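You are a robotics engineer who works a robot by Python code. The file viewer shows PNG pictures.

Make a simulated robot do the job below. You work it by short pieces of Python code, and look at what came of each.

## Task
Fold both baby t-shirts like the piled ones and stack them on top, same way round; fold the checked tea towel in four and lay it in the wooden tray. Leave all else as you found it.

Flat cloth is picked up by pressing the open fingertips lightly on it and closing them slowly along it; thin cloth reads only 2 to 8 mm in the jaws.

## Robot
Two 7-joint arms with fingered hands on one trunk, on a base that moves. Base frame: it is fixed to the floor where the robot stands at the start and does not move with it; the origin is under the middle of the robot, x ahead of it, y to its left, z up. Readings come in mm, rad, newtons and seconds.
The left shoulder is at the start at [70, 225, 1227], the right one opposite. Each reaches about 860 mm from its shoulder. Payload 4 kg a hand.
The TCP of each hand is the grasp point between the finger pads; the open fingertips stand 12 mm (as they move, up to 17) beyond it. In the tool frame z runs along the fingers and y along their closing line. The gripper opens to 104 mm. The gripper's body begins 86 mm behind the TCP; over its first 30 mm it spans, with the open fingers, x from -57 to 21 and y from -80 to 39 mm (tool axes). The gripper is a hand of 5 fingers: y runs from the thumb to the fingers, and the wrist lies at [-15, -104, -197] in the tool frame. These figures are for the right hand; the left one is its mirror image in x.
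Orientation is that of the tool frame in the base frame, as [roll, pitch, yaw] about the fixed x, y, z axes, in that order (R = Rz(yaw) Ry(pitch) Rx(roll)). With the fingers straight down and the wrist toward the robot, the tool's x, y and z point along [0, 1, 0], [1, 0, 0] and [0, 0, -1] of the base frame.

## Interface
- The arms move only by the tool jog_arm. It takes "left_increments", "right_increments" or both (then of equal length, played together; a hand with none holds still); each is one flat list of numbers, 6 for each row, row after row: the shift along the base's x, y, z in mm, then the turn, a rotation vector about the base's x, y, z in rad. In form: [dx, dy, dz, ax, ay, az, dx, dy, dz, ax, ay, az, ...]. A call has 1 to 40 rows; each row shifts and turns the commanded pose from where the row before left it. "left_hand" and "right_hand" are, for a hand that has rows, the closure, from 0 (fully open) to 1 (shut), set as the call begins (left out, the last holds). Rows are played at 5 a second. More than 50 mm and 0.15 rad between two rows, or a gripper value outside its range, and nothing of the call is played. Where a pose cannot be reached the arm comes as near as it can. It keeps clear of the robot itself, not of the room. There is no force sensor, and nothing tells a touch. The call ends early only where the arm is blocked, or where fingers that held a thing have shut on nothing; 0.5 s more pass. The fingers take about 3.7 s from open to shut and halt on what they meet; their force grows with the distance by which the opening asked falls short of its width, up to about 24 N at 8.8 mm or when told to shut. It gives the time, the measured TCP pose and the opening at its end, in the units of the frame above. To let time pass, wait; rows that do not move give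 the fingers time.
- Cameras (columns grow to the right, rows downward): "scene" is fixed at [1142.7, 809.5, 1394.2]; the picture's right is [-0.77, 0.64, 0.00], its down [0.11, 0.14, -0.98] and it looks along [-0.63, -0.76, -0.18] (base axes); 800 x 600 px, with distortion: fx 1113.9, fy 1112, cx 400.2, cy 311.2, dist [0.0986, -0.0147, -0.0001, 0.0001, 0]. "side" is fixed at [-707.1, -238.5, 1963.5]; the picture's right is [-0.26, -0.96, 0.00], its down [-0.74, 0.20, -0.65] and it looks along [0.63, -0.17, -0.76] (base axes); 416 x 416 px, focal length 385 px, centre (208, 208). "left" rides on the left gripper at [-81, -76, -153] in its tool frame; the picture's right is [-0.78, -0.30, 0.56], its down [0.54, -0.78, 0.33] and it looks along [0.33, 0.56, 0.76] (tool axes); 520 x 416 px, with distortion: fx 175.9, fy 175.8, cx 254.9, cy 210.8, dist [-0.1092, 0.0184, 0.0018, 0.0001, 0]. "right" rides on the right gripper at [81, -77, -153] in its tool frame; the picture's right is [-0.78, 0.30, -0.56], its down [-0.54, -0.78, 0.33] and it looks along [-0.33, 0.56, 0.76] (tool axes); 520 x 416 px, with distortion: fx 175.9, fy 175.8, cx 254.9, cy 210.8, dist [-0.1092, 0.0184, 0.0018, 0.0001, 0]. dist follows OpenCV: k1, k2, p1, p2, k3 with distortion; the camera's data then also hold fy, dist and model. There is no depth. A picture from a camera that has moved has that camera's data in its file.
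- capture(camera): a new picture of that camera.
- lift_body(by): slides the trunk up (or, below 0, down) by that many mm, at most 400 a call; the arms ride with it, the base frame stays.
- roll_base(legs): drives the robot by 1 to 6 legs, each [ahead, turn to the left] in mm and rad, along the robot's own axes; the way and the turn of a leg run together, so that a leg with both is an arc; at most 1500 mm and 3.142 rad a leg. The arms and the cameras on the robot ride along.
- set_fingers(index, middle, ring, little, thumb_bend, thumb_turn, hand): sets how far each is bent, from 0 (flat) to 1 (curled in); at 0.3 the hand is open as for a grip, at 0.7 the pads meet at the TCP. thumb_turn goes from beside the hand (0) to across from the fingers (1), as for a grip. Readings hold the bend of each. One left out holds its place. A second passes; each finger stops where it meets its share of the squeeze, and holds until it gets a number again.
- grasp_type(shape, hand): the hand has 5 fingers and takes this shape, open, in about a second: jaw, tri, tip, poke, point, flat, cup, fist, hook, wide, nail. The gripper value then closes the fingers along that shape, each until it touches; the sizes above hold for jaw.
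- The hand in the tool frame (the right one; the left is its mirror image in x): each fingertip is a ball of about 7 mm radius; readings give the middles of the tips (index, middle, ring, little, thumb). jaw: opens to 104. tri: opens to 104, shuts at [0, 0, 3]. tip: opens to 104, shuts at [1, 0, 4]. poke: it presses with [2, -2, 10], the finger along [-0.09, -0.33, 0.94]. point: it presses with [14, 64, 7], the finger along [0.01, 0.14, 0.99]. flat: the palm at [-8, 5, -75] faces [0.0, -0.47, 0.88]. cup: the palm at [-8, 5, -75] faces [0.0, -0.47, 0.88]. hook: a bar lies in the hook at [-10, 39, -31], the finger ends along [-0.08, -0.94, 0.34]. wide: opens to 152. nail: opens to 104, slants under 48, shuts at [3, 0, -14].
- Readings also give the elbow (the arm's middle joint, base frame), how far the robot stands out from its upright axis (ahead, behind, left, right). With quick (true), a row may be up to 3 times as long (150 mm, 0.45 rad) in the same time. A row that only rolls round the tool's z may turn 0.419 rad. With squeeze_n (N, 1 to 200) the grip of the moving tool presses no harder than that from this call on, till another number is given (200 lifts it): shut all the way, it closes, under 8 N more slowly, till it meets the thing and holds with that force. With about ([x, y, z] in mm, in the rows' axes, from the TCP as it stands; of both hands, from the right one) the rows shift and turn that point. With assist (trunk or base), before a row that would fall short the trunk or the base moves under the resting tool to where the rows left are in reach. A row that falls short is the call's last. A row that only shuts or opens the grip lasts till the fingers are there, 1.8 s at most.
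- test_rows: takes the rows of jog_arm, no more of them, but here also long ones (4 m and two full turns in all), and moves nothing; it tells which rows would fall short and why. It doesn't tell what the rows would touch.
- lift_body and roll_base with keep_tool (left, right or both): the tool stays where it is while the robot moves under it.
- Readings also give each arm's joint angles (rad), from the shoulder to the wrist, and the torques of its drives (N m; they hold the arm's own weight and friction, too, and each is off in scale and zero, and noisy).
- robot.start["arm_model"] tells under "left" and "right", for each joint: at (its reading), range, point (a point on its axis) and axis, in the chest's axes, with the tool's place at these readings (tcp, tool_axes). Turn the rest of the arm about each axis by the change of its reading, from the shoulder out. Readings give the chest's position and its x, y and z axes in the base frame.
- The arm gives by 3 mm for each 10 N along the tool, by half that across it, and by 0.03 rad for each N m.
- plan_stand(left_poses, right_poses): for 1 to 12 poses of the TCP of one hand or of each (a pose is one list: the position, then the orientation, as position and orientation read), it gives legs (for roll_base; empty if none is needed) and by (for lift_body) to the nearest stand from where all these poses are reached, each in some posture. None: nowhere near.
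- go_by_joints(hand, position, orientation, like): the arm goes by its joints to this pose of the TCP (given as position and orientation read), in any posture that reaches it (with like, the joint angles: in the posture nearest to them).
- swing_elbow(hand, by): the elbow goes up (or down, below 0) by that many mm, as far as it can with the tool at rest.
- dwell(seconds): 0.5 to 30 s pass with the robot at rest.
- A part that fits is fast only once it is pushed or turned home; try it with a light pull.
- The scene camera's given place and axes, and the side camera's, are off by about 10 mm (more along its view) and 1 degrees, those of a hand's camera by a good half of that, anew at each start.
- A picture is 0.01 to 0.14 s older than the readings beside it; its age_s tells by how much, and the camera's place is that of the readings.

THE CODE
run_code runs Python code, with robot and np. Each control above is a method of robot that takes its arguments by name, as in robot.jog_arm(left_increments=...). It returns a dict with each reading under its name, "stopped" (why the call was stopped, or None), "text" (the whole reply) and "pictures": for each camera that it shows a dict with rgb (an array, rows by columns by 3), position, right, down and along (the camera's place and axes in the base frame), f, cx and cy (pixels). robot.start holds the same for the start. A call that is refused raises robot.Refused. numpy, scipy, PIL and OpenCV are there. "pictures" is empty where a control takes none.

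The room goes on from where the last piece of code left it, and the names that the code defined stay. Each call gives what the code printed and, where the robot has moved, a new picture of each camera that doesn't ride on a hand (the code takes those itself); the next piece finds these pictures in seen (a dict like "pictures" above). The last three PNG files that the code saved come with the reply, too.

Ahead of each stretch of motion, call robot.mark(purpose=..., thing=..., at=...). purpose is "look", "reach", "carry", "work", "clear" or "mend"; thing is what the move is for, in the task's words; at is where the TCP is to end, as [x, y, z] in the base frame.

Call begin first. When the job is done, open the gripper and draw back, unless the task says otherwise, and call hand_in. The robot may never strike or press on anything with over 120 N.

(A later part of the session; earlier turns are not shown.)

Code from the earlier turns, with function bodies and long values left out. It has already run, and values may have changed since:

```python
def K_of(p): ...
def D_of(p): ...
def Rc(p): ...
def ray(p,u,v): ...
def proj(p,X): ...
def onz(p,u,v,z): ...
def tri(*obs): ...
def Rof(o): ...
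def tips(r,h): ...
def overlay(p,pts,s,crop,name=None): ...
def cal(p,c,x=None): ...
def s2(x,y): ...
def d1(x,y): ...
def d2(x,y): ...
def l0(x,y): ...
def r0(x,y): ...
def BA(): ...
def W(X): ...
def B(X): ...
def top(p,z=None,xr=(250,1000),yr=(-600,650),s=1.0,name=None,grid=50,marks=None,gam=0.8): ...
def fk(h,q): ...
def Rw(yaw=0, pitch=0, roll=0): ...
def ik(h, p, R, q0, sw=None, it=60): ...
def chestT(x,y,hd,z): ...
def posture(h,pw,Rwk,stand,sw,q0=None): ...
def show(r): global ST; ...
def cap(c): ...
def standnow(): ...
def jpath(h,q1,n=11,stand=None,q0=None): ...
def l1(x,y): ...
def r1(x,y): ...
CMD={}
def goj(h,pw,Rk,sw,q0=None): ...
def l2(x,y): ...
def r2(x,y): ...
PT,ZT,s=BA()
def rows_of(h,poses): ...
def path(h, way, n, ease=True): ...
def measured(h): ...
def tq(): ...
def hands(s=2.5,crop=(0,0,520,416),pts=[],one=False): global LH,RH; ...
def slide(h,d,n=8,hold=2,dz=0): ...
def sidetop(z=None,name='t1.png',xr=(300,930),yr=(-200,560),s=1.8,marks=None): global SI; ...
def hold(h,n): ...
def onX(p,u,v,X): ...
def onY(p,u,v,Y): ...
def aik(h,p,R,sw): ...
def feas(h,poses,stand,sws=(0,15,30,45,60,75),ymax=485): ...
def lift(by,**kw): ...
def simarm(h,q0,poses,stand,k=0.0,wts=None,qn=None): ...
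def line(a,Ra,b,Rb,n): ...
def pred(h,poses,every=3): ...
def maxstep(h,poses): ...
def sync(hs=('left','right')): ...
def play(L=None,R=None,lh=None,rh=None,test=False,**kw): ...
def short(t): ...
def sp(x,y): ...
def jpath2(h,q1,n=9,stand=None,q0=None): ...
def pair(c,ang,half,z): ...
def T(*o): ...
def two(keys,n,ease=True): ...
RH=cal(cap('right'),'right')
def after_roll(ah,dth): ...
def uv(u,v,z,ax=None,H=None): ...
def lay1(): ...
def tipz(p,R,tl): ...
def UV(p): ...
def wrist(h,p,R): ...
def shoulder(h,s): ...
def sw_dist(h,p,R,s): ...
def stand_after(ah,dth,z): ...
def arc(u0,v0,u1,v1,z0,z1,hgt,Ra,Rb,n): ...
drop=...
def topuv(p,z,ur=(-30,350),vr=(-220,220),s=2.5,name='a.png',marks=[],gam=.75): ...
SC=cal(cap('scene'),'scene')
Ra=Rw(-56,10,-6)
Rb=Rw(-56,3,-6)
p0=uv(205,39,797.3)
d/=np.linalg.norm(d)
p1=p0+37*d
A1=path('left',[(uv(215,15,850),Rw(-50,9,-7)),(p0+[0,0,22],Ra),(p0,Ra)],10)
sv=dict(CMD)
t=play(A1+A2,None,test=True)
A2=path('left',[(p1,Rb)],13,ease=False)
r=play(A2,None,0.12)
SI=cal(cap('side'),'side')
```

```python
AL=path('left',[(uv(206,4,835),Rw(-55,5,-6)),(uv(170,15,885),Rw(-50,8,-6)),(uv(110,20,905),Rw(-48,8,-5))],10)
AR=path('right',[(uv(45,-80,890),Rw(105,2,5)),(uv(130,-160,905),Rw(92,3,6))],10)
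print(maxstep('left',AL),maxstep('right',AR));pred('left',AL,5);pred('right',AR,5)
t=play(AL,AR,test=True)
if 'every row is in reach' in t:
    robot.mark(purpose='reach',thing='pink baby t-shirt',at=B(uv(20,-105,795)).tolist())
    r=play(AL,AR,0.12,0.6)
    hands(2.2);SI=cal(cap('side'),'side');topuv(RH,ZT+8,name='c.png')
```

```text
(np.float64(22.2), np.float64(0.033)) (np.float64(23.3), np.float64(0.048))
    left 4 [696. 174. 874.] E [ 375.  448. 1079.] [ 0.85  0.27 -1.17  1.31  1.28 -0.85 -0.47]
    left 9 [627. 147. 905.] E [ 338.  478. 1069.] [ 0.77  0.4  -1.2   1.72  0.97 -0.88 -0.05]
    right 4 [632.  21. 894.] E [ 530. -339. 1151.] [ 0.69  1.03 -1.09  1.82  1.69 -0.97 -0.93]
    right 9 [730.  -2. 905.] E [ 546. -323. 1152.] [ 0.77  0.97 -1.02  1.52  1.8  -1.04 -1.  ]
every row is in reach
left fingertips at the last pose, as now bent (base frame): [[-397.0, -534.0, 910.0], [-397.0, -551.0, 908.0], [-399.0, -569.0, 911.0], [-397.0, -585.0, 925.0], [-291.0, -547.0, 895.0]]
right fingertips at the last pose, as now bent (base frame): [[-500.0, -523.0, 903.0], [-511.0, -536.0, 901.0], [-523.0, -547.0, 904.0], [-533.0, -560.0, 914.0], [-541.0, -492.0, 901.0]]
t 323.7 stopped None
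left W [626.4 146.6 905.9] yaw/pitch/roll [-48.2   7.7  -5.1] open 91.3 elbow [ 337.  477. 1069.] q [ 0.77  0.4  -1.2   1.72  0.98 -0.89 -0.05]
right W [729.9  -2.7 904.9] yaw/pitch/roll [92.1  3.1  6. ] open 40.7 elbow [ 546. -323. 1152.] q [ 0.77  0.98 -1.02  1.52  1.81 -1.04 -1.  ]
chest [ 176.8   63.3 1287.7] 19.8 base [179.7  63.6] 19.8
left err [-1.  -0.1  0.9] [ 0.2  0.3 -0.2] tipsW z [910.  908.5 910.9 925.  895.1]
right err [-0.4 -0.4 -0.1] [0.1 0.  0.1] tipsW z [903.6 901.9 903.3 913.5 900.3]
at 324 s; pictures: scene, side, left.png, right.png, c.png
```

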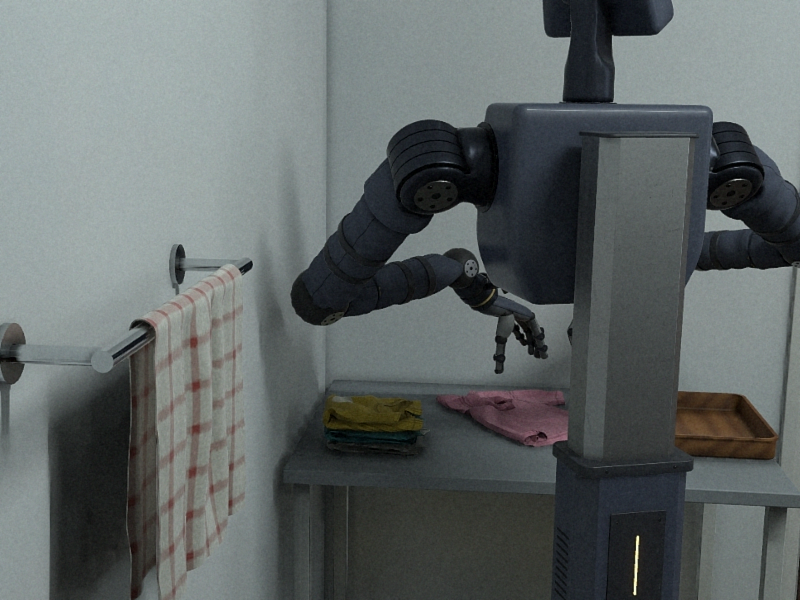

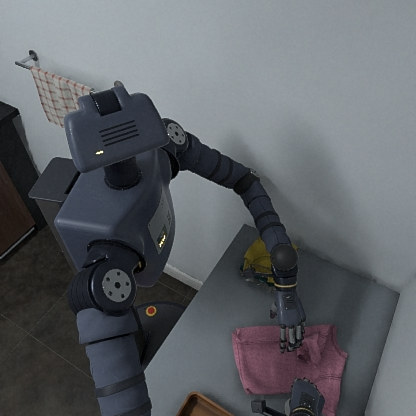

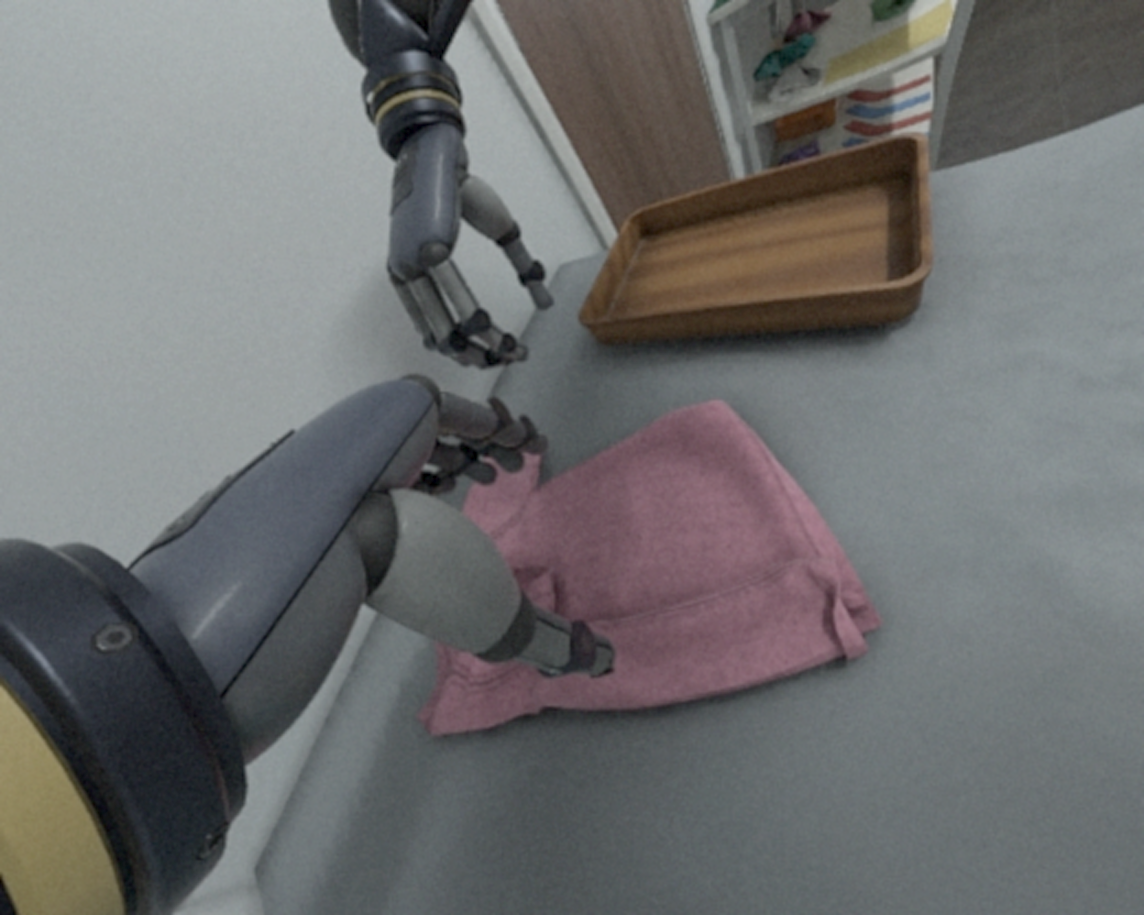

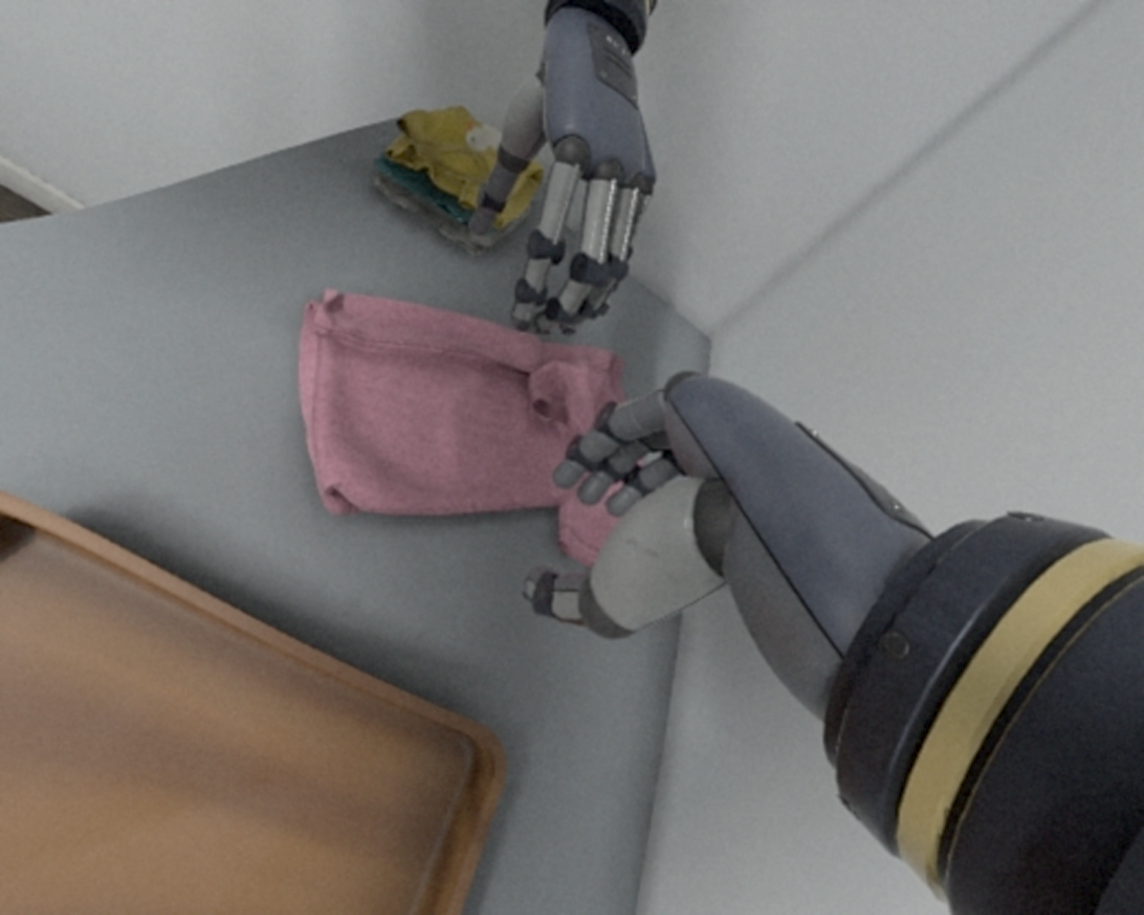

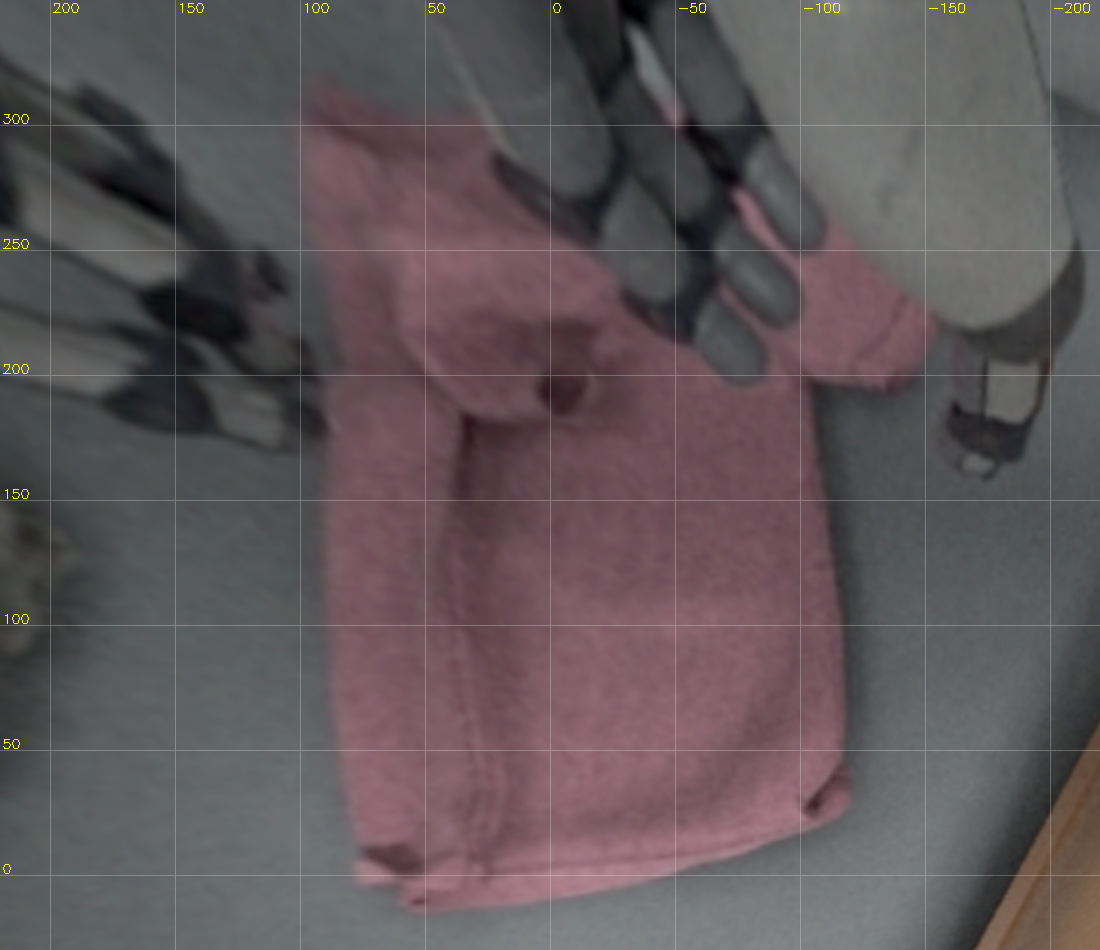

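```python
H0=tuple(uv(-3,8,0)[:2]);AX=35.3;print(H0)
topuv(RH,ZT+8,name='a.png');topuv(LH,ZT+8,name='b.png');topuv(SI,ZT+8,name='c.png');
```

```text
(np.float64(533.5658622670957), np.float64(82.62155420093195))
at 324 s; pictures: a.png, b.png, c.png
```

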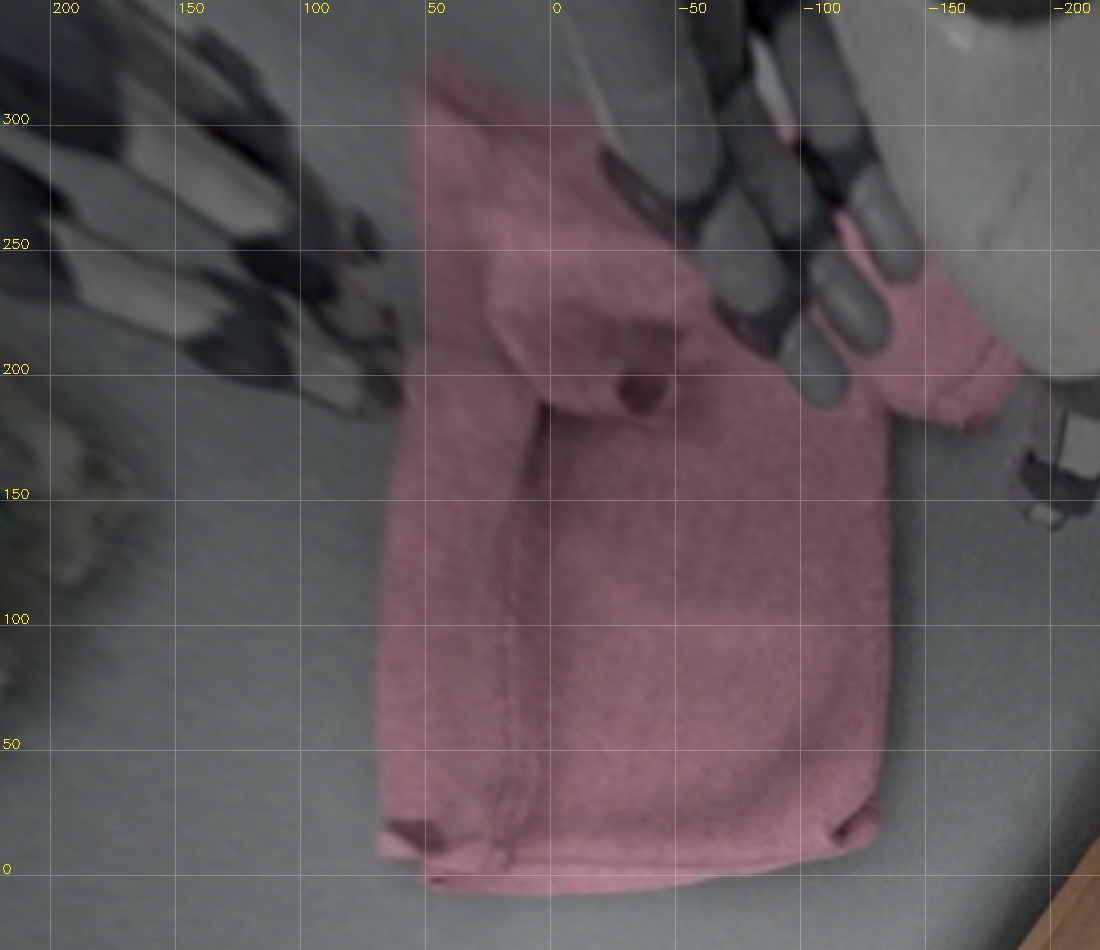

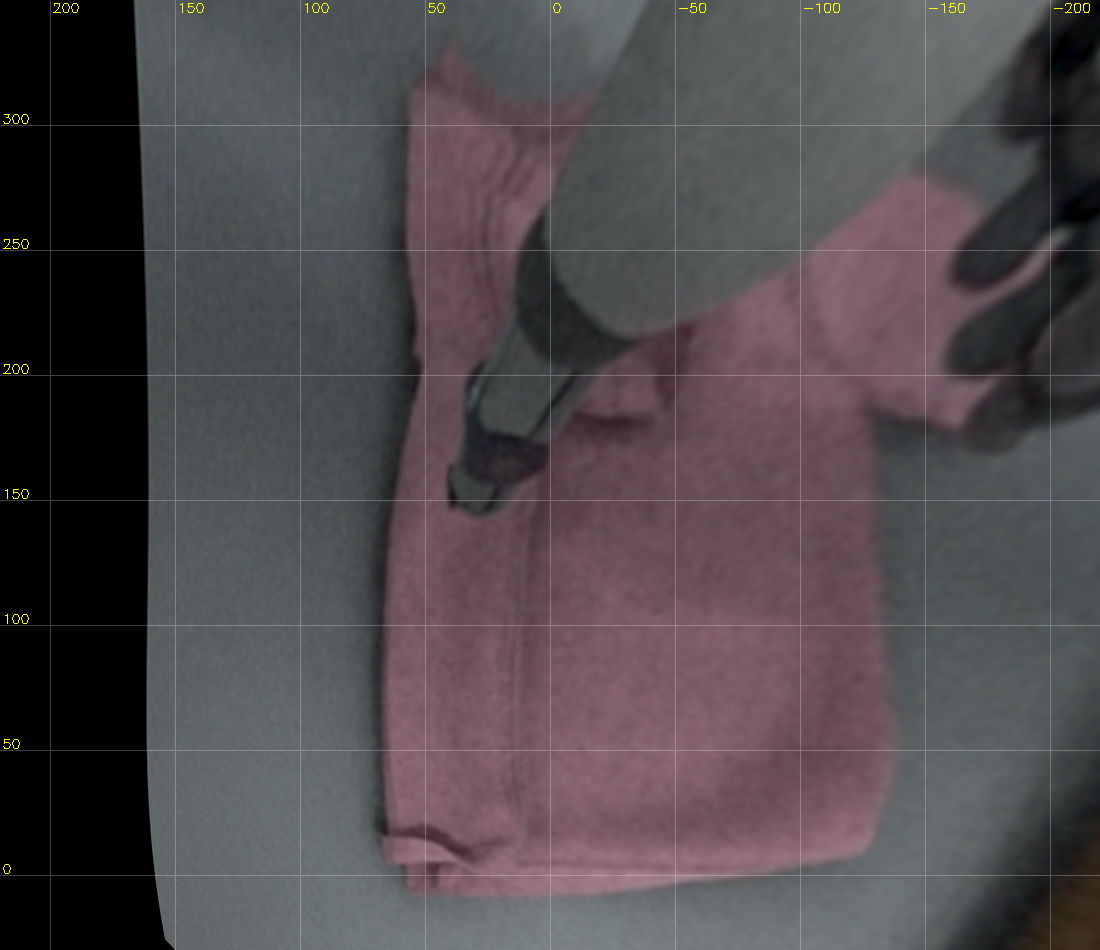

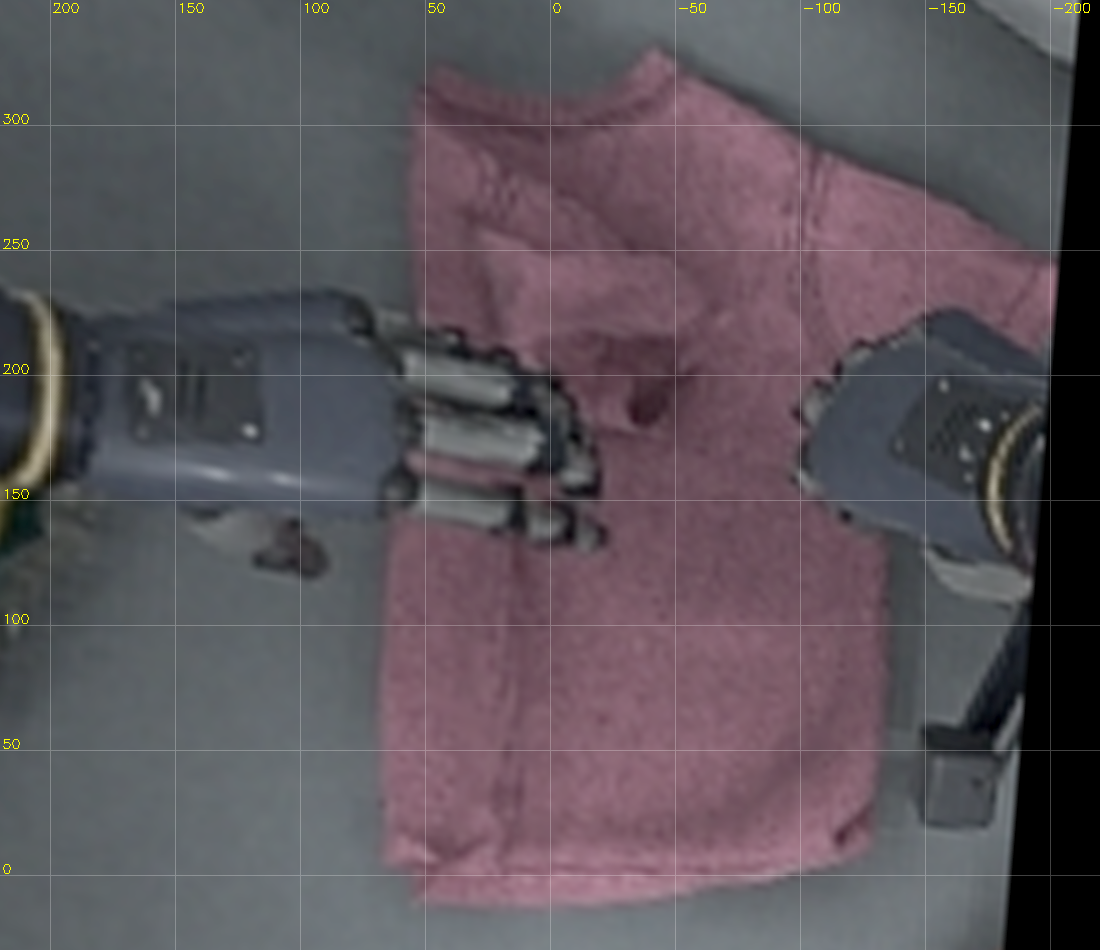

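```python
def hpts(h,p,R):
    s=1 if h=='right' else -1
    L=[((0,0,0),15),((-15*s,30,-40),35),((-15*s,5,-85),40),((-15*s,-45,-125),45),((-15*s,-104,-197),50),((87*s,-86,-166),28),((40*s,-95,-185),15),((0,-50,-60),20)]
    return [(np.array(p)+R@np.array(a,float),r) for a,r in L]
def clear(L,R):
    o=[]
    for a,b in zip(L,R):
        o.append(min(np.linalg.norm(x-y)-r1-r2 for x,r1 in hpts('left',*a) for y,r2 in hpts('right',*b)))
    return np.round(o)
pl=uv(62,-127,793.6);pr=uv(212,-183,794.0)
RL0=Rw(-54,1.5,-4);RR0=Rw(98,2.5,6)
AL=path('left',[(uv(75,-70,875),Rw(-52,4,-4)),(pl+[0,0,30],RL0)],10)
AR=path('right',[(uv(185,-180,875),Rw(96,3,6)),(pr+[0,0,30],RR0)],10)
print(maxstep('left',AL),maxstep('right',AR),clear(AL,AR));pred('left',AL,3);pred('right',AR,5)
t=play(AL,AR,test=True)
if 'every row is in reach' in t:
    r=play(AL,AR,0.6,0.6)
    hands(3.5,(130,100,430,340),drop('left')+drop('right'))
```

```text
(np.float64(19.2), np.float64(0.024)) (np.float64(16.3), np.float64(0.015)) [68. 60. 56. 57. 64. 72. 79. 83. 76. 70.]
    left 2 [630. 105. 893.] E [ 359.  444. 1062.] [ 0.77  0.28 -1.24  1.64  0.91 -0.91 -0.02]
    left 5 [638.  56. 866.] E [ 382.  396. 1057.] [ 0.78  0.11 -1.3   1.47  0.87 -0.91 -0.04]
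    left 8 [654.  21. 832.] E [ 397.  350. 1057.] [ 0.78 -0.03 -1.33  1.23  0.89 -0.85 -0.13]
    left 9 [658.  15. 824.] E [ 400.  339. 1057.] [ 0.78 -0.07 -1.34  1.17  0.91 -0.83 -0.16]
    right 4 [783.  39. 881.] E [ 582. -250. 1132.] [ 0.88  0.73 -1.05  1.16  1.8  -1.14 -1.16]
    right 9 [812.  56. 824.] E [ 597. -174. 1117.] [ 0.93  0.49 -1.06  0.71  1.81 -1.19 -1.44]
every row is in reach
left fingertips at the last pose, as now bent (base frame): [[-510.0, -456.0, 822.0], [-511.0, -473.0, 821.0], [-515.0, -490.0, 824.0], [-516.0, -506.0, 839.0], [-405.0, -480.0, 820.0]]
right fingertips at the last pose, as now bent (base frame): [[-514.0, -621.0, 822.0], [-524.0, -635.0, 820.0], [-534.0, -647.0, 822.0], [-543.0, -661.0, 833.0], [-562.0, -592.0, 820.0]]
t 326.4 stopped None
left W [656.9  14.3 825.1] yaw/pitch/roll [-53.9   1.5  -3.8] open 42.2 elbow [ 403.  343. 1062.] q [ 0.8  -0.06 -1.37  1.18  0.92 -0.81 -0.12]
right W [812.4  55.1 823.7] yaw/pitch/roll [97.7  2.4  6. ] open 40.7 elbow [ 596. -174. 1115.] q [ 0.92  0.49 -1.03  0.71  1.78 -1.2  -1.44]
chest [ 176.4   63.1 1288.3] 19.8 base [179.7  63.6] 19.8
left err [-0.7 -0.5  1.5] [ 0.1 -0.2  0.1] tipsW z [822.2 821.4 824.  835.7 821. ]
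right err [ 0.  -0.7 -0.3] [-0.1  0.  -0.3] tipsW z [822.  820.4 821.7 831.9 819.5]
at 326 s; pictures: scene, side, left.png, right.png
```

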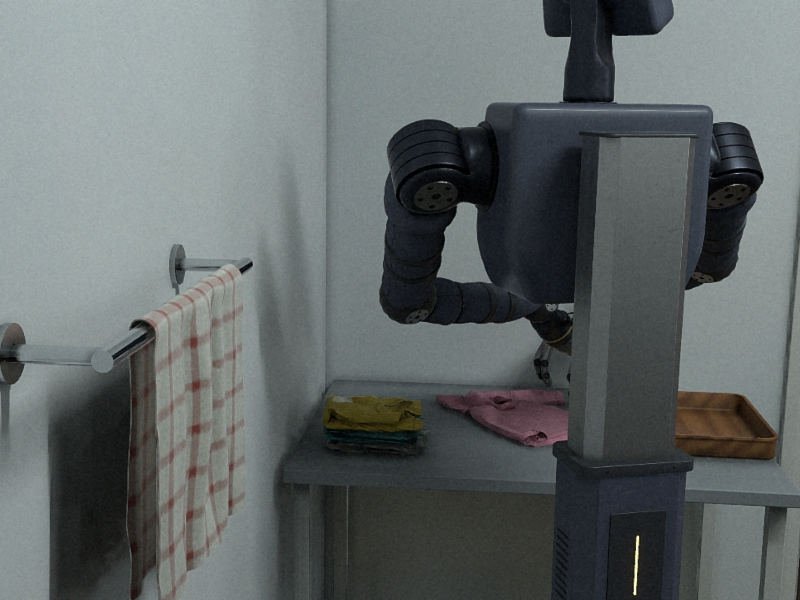

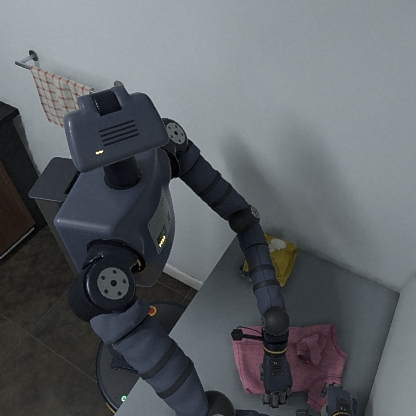

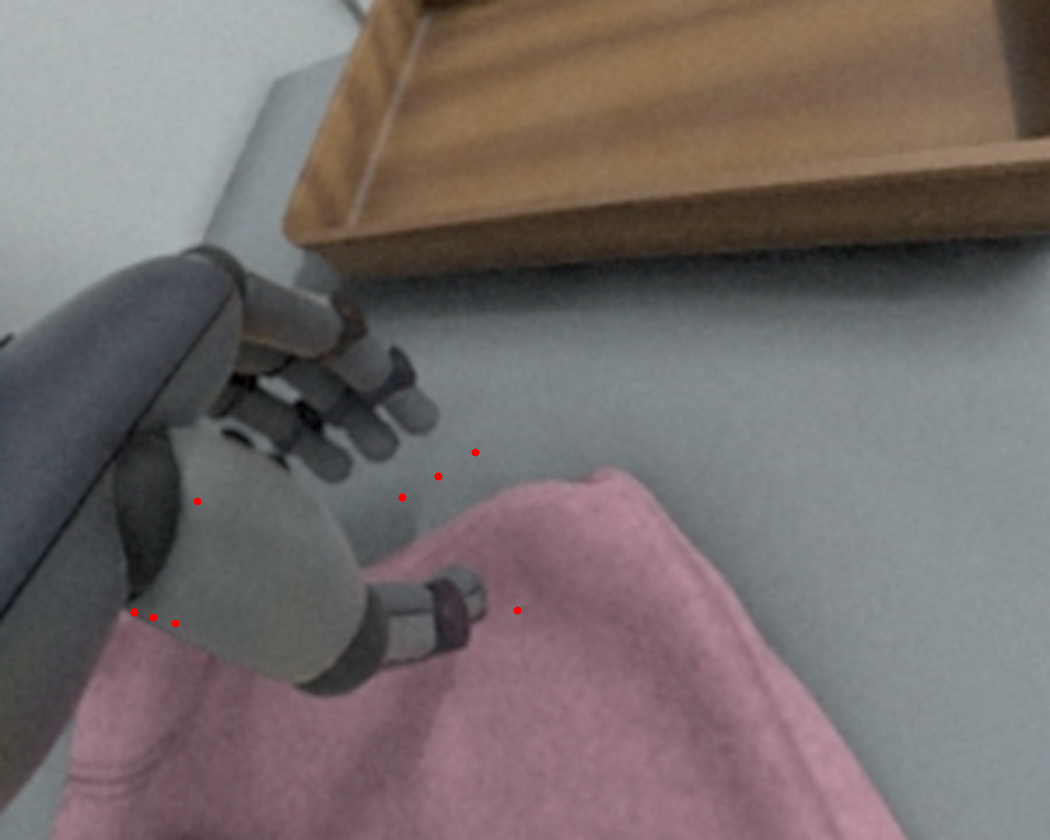

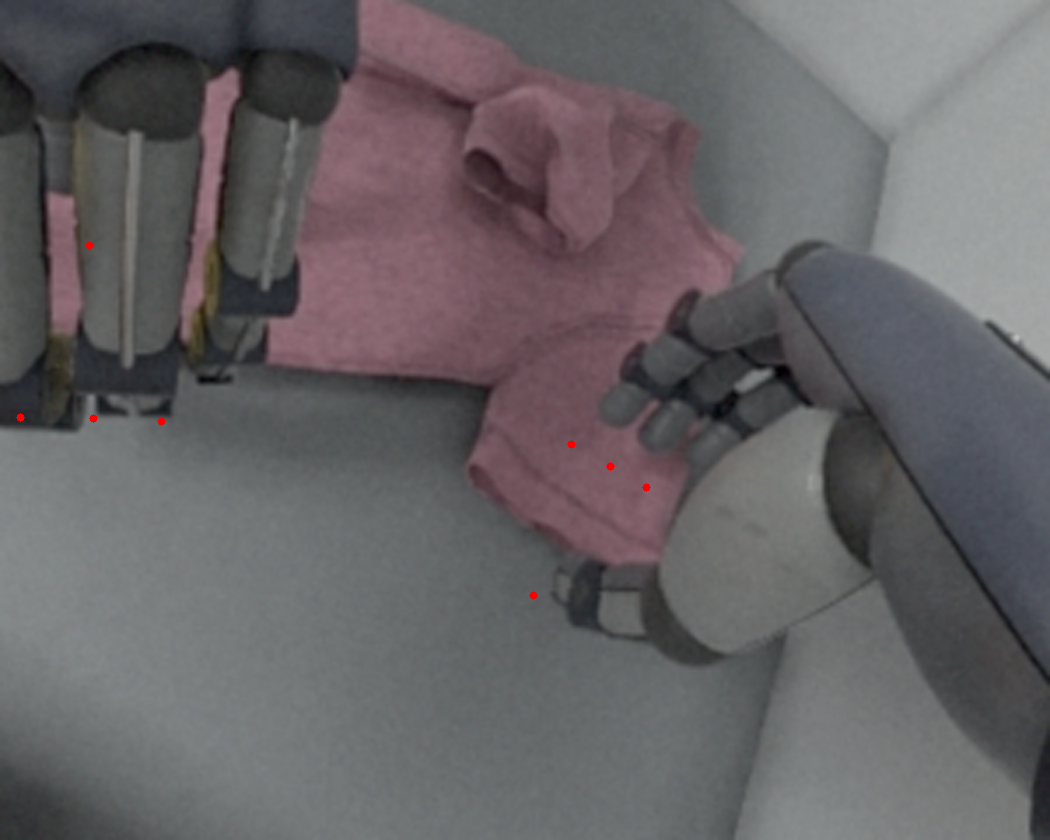

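```python
pl=uv(62,-128,792.8);pr=uv(212,-183,793.8)
r=play(path('left',[(pl,RL0)],4),path('right',[(pr,RR0)],4),0.6,0.6)
r=play(slide('left',-17,8,2),slide('right',18,8,2),1.0,1.0)
hands(3.5,(130,100,430,340))
```

```text
t 327.6 stopped None
left W [657.5  13.7 793.9] yaw/pitch/roll [-53.9   1.5  -3.8] open 42.2 elbow [ 413.  339. 1072.] q [ 0.84 -0.08 -1.52  1.08  1.02 -0.67 -0.13]
right W [812.4  55.2 794.2] yaw/pitch/roll [97.7  2.4  6. ] open 40.7 elbow [ 595. -148. 1109.] q [ 0.92  0.41 -1.02  0.54  1.8  -1.19 -1.56]
chest [ 176.7   63.3 1288.8] 19.8 base [179.7  63.6] 19.8
left err [-0.6 -0.3  1.1] [ 0.1 -0.2  0.1] tipsW z [791.  790.2 792.8 804.5 789.8]
right err [ 0.1 -0.6  0.4] [-0.1  0.  -0.3] tipsW z [792.5 790.9 792.2 802.4 790. ]
t 330.0 stopped None
left W [647.8  27.6 795. ] yaw/pitch/roll [-53.9   1.6  -3.8] open 0.0 elbow [ 406.  356. 1069.] q [ 0.84 -0.02 -1.52  1.15  1.   -0.68 -0.1 ]
right W [809.7  73.7 795.3] yaw/pitch/roll [97.8  2.4  5.9] open 0.0 elbow [ 595. -139. 1108.] q [ 0.92  0.38 -1.02  0.54  1.78 -1.18 -1.53]
chest [ 176.1   63.3 1288.8] 19.8 base [179.7  63.6] 19.8
left err [-0.4 -0.2  2.2] [ 0.1 -0.2  0.1] tipsW z [790.1 788.4 792.4 804.7 790.4]
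right err [-0.2  0.1  1.5] [-0.1 -0.1 -0.2] tipsW z [792.  789.7 793.  802.9 791. ]
at 330 s; pictures: scene, side, left.png, right.png
```

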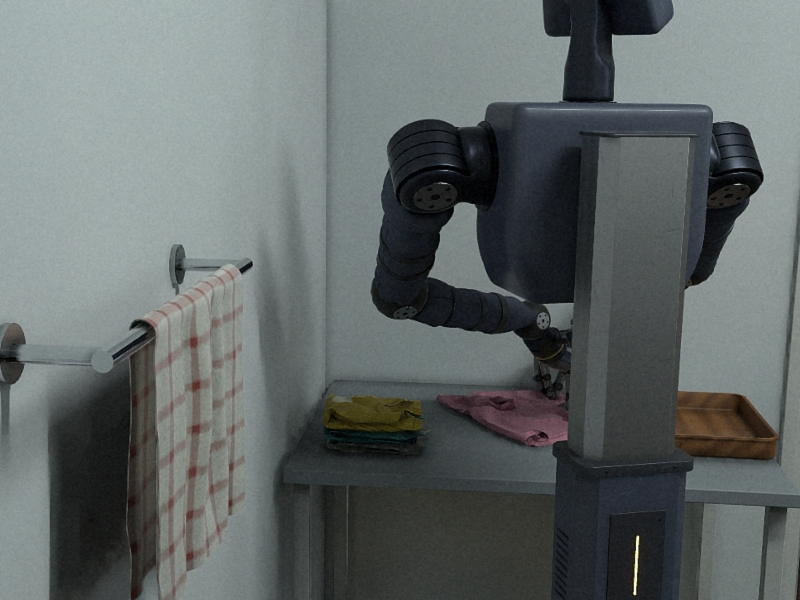

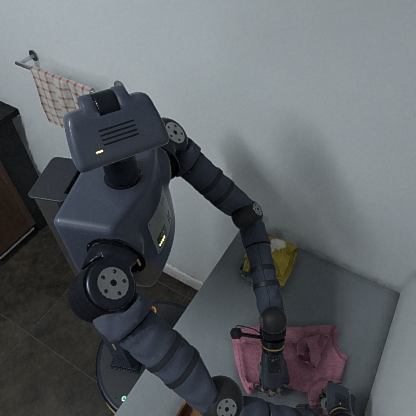

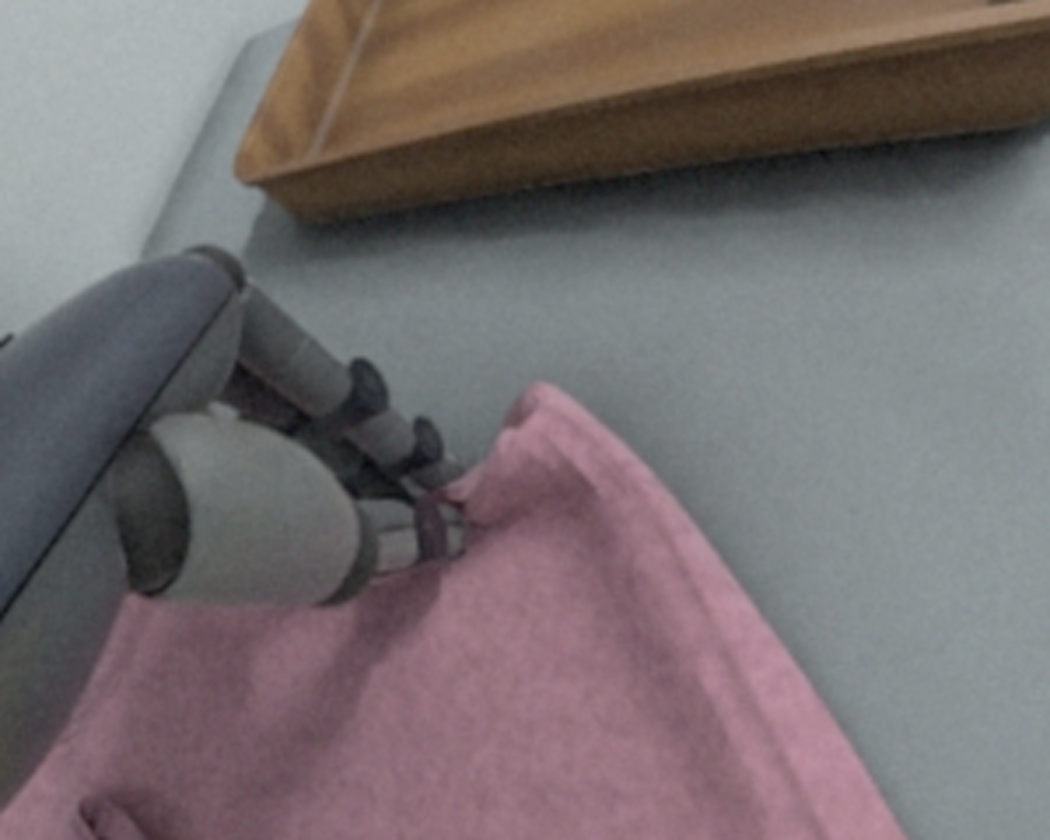

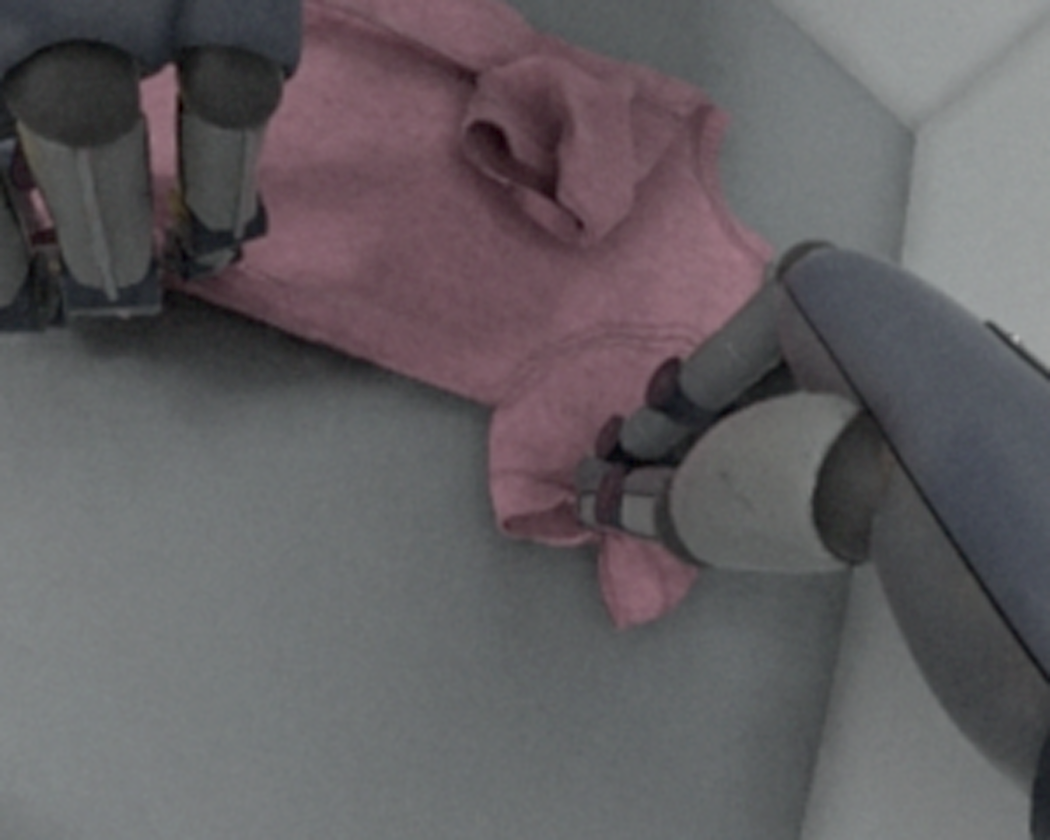

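```python
print(UV(CMD['left'][0]),UV(CMD['right'][0]))
AL=path('left',[(uv(62,-104,826),Rw(-54,3,-4)),(uv(62,-80,866),Rw(-54,8,-4))],8)
AR=path('right',[(uv(221,-152,835),Rw(99,2.5,7)),(uv(222,-102,884),Rw(101,2.5,8))],8)
print(clear(AL,AR))
t=play(AL,AR,test=True)
robot.mark(purpose='work',thing='pink baby t-shirt',at=B(uv(222,4,815)).tolist())
if 'every row is in reach' in t:
    r=play(AL,AR,1.0,1.0)
    hands(2.2);SC=cal(cap('scene'),'scene');overlay(SC,[],9,(430,345,580,455),'c.png');
```

```text
[  61.8 -111. ] [ 220.3 -167. ]
[74. 77. 78. 79. 80. 79. 78. 77.]
every row is in reach
left fingertips at the last pose, as now bent (base frame): [[-416.0, -471.0, 863.0], [-416.0, -486.0, 862.0], [-417.0, -507.0, 864.0], [-419.0, -522.0, 876.0], [-405.0, -479.0, 862.0]]
right fingertips at the last pose, as now bent (base frame): [[-456.0, -629.0, 881.0], [-463.0, -640.0, 878.0], [-478.0, -655.0, 880.0], [-486.0, -671.0, 890.0], [-465.0, -629.0, 880.0]]
t 333.3 stopped None
left W [630.   54.4 867.1] yaw/pitch/roll [-53.7   7.9  -4.2] open 0.0 elbow [ 388.  422. 1077.] q [ 0.86  0.18 -1.44  1.52  0.94 -0.73  0.02]
right W [773.7 128.2 884.3] yaw/pitch/roll [100.9   2.7   8. ] open 0.0 elbow [ 603. -174. 1129.] q [ 0.97  0.5  -1.1   1.    1.75 -1.2  -1.14]
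chest [ 176.6   63.7 1288.4] 19.8 base [179.7  63.6] 19.8
left err [-0.4  1.3  1.1] [-0.1  0.2  0.3] tipsW z [862.8 861.8 864.4 876.5 862.7]
right err [-0.   0.5  0.3] [ 0.2  0.  -0.1] tipsW z [881.2 878.8 880.6 890.3 879.9]
at 334 s; pictures: scene, side, left.png, right.png, c.png
```

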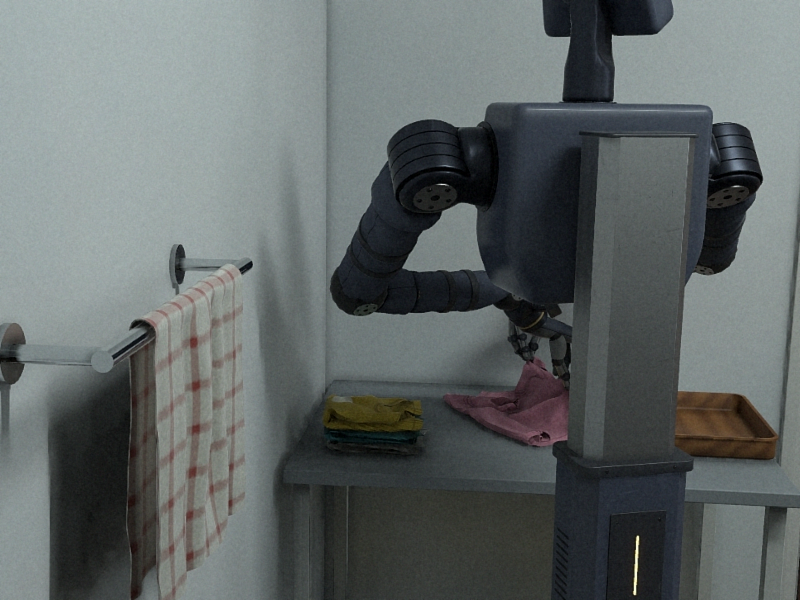

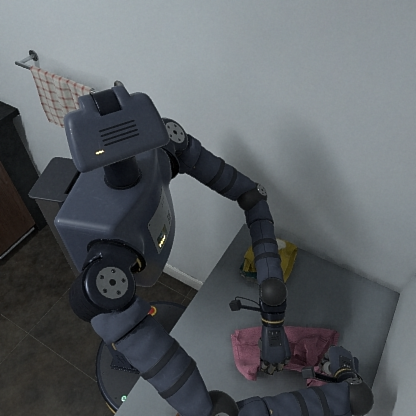

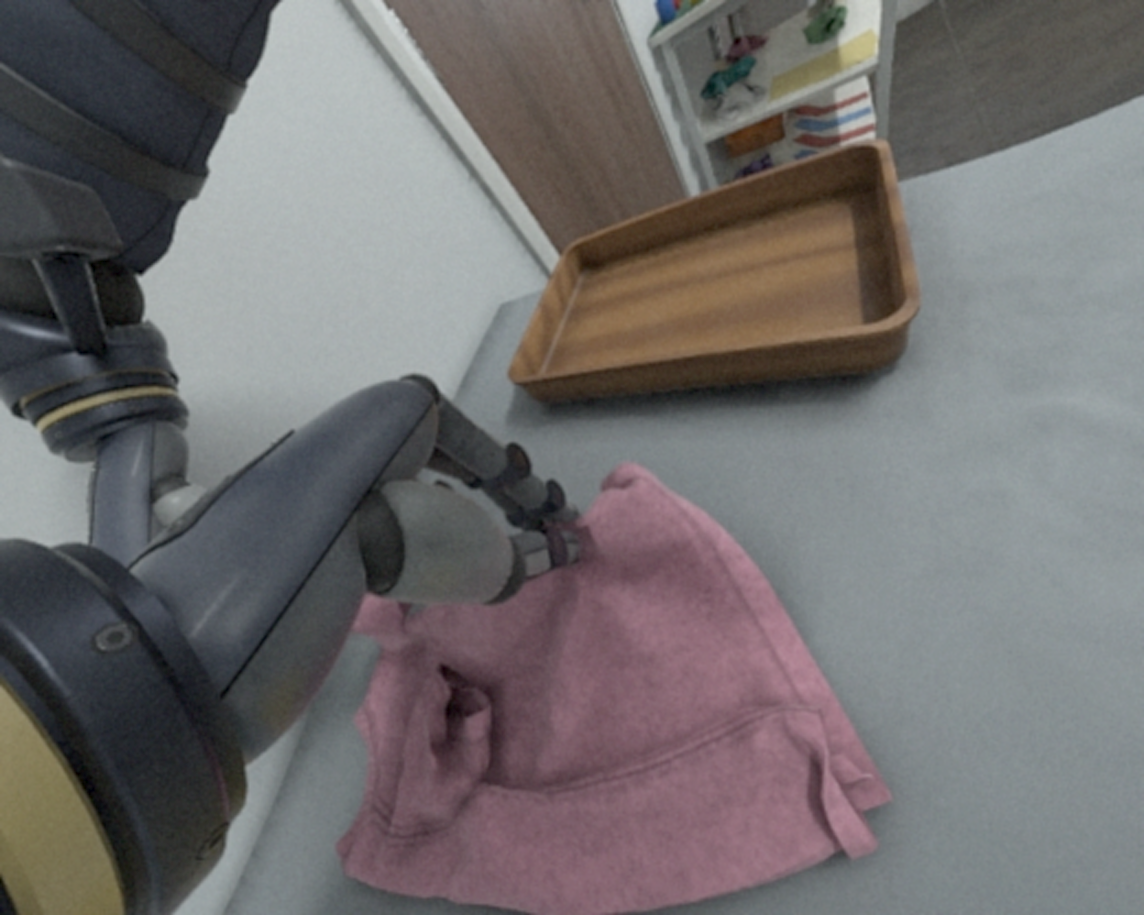

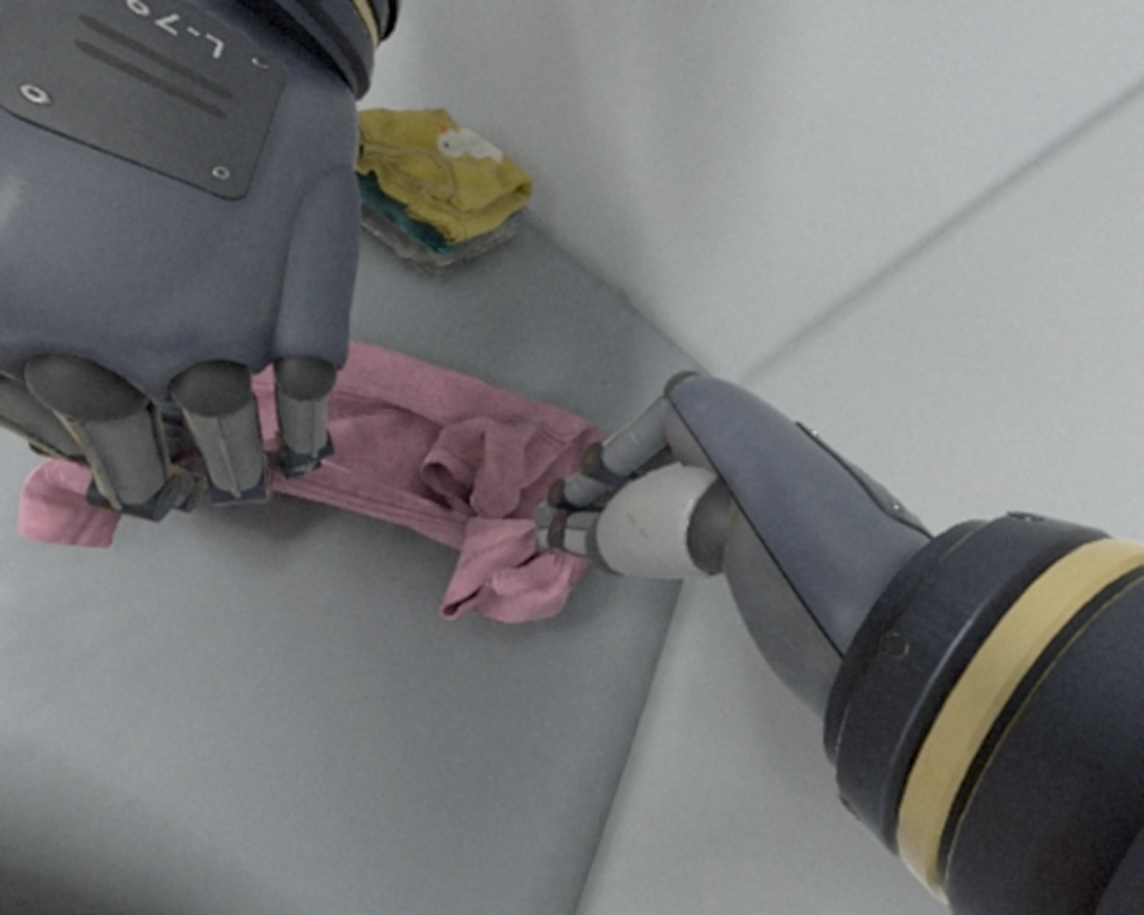

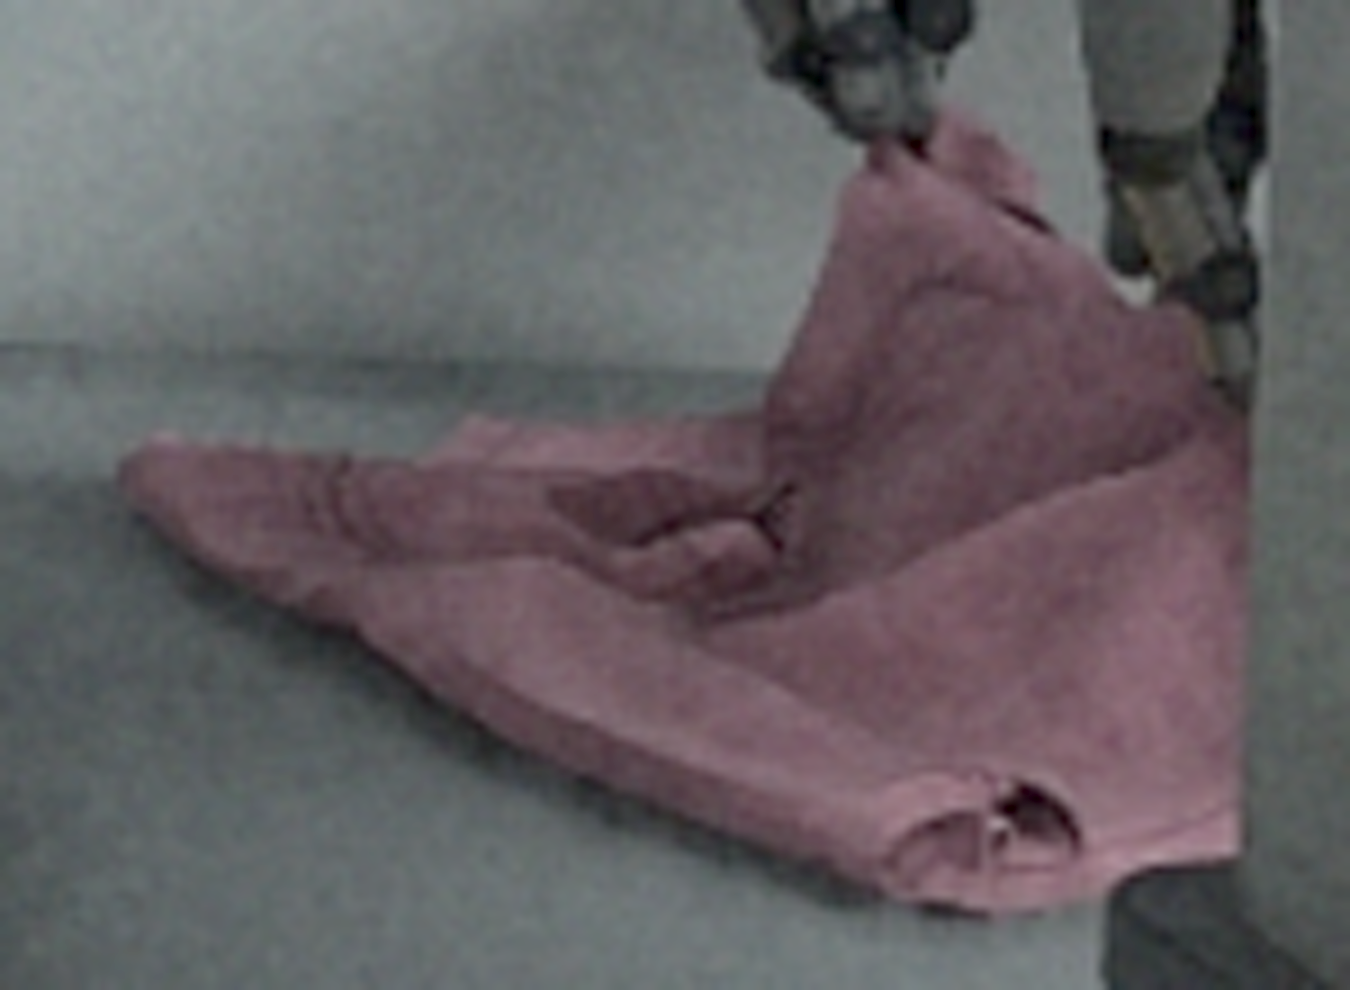

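```python
SI=cal(cap('side'),'side');topuv(SI,ZT+8,name='a.png');topuv(LH,ZT+8,name='b.png');overlay(RH,[],6,(0,180,290,300),'c.png');
```

```text
at 334 s; pictures: a.png, b.png, c.png
```

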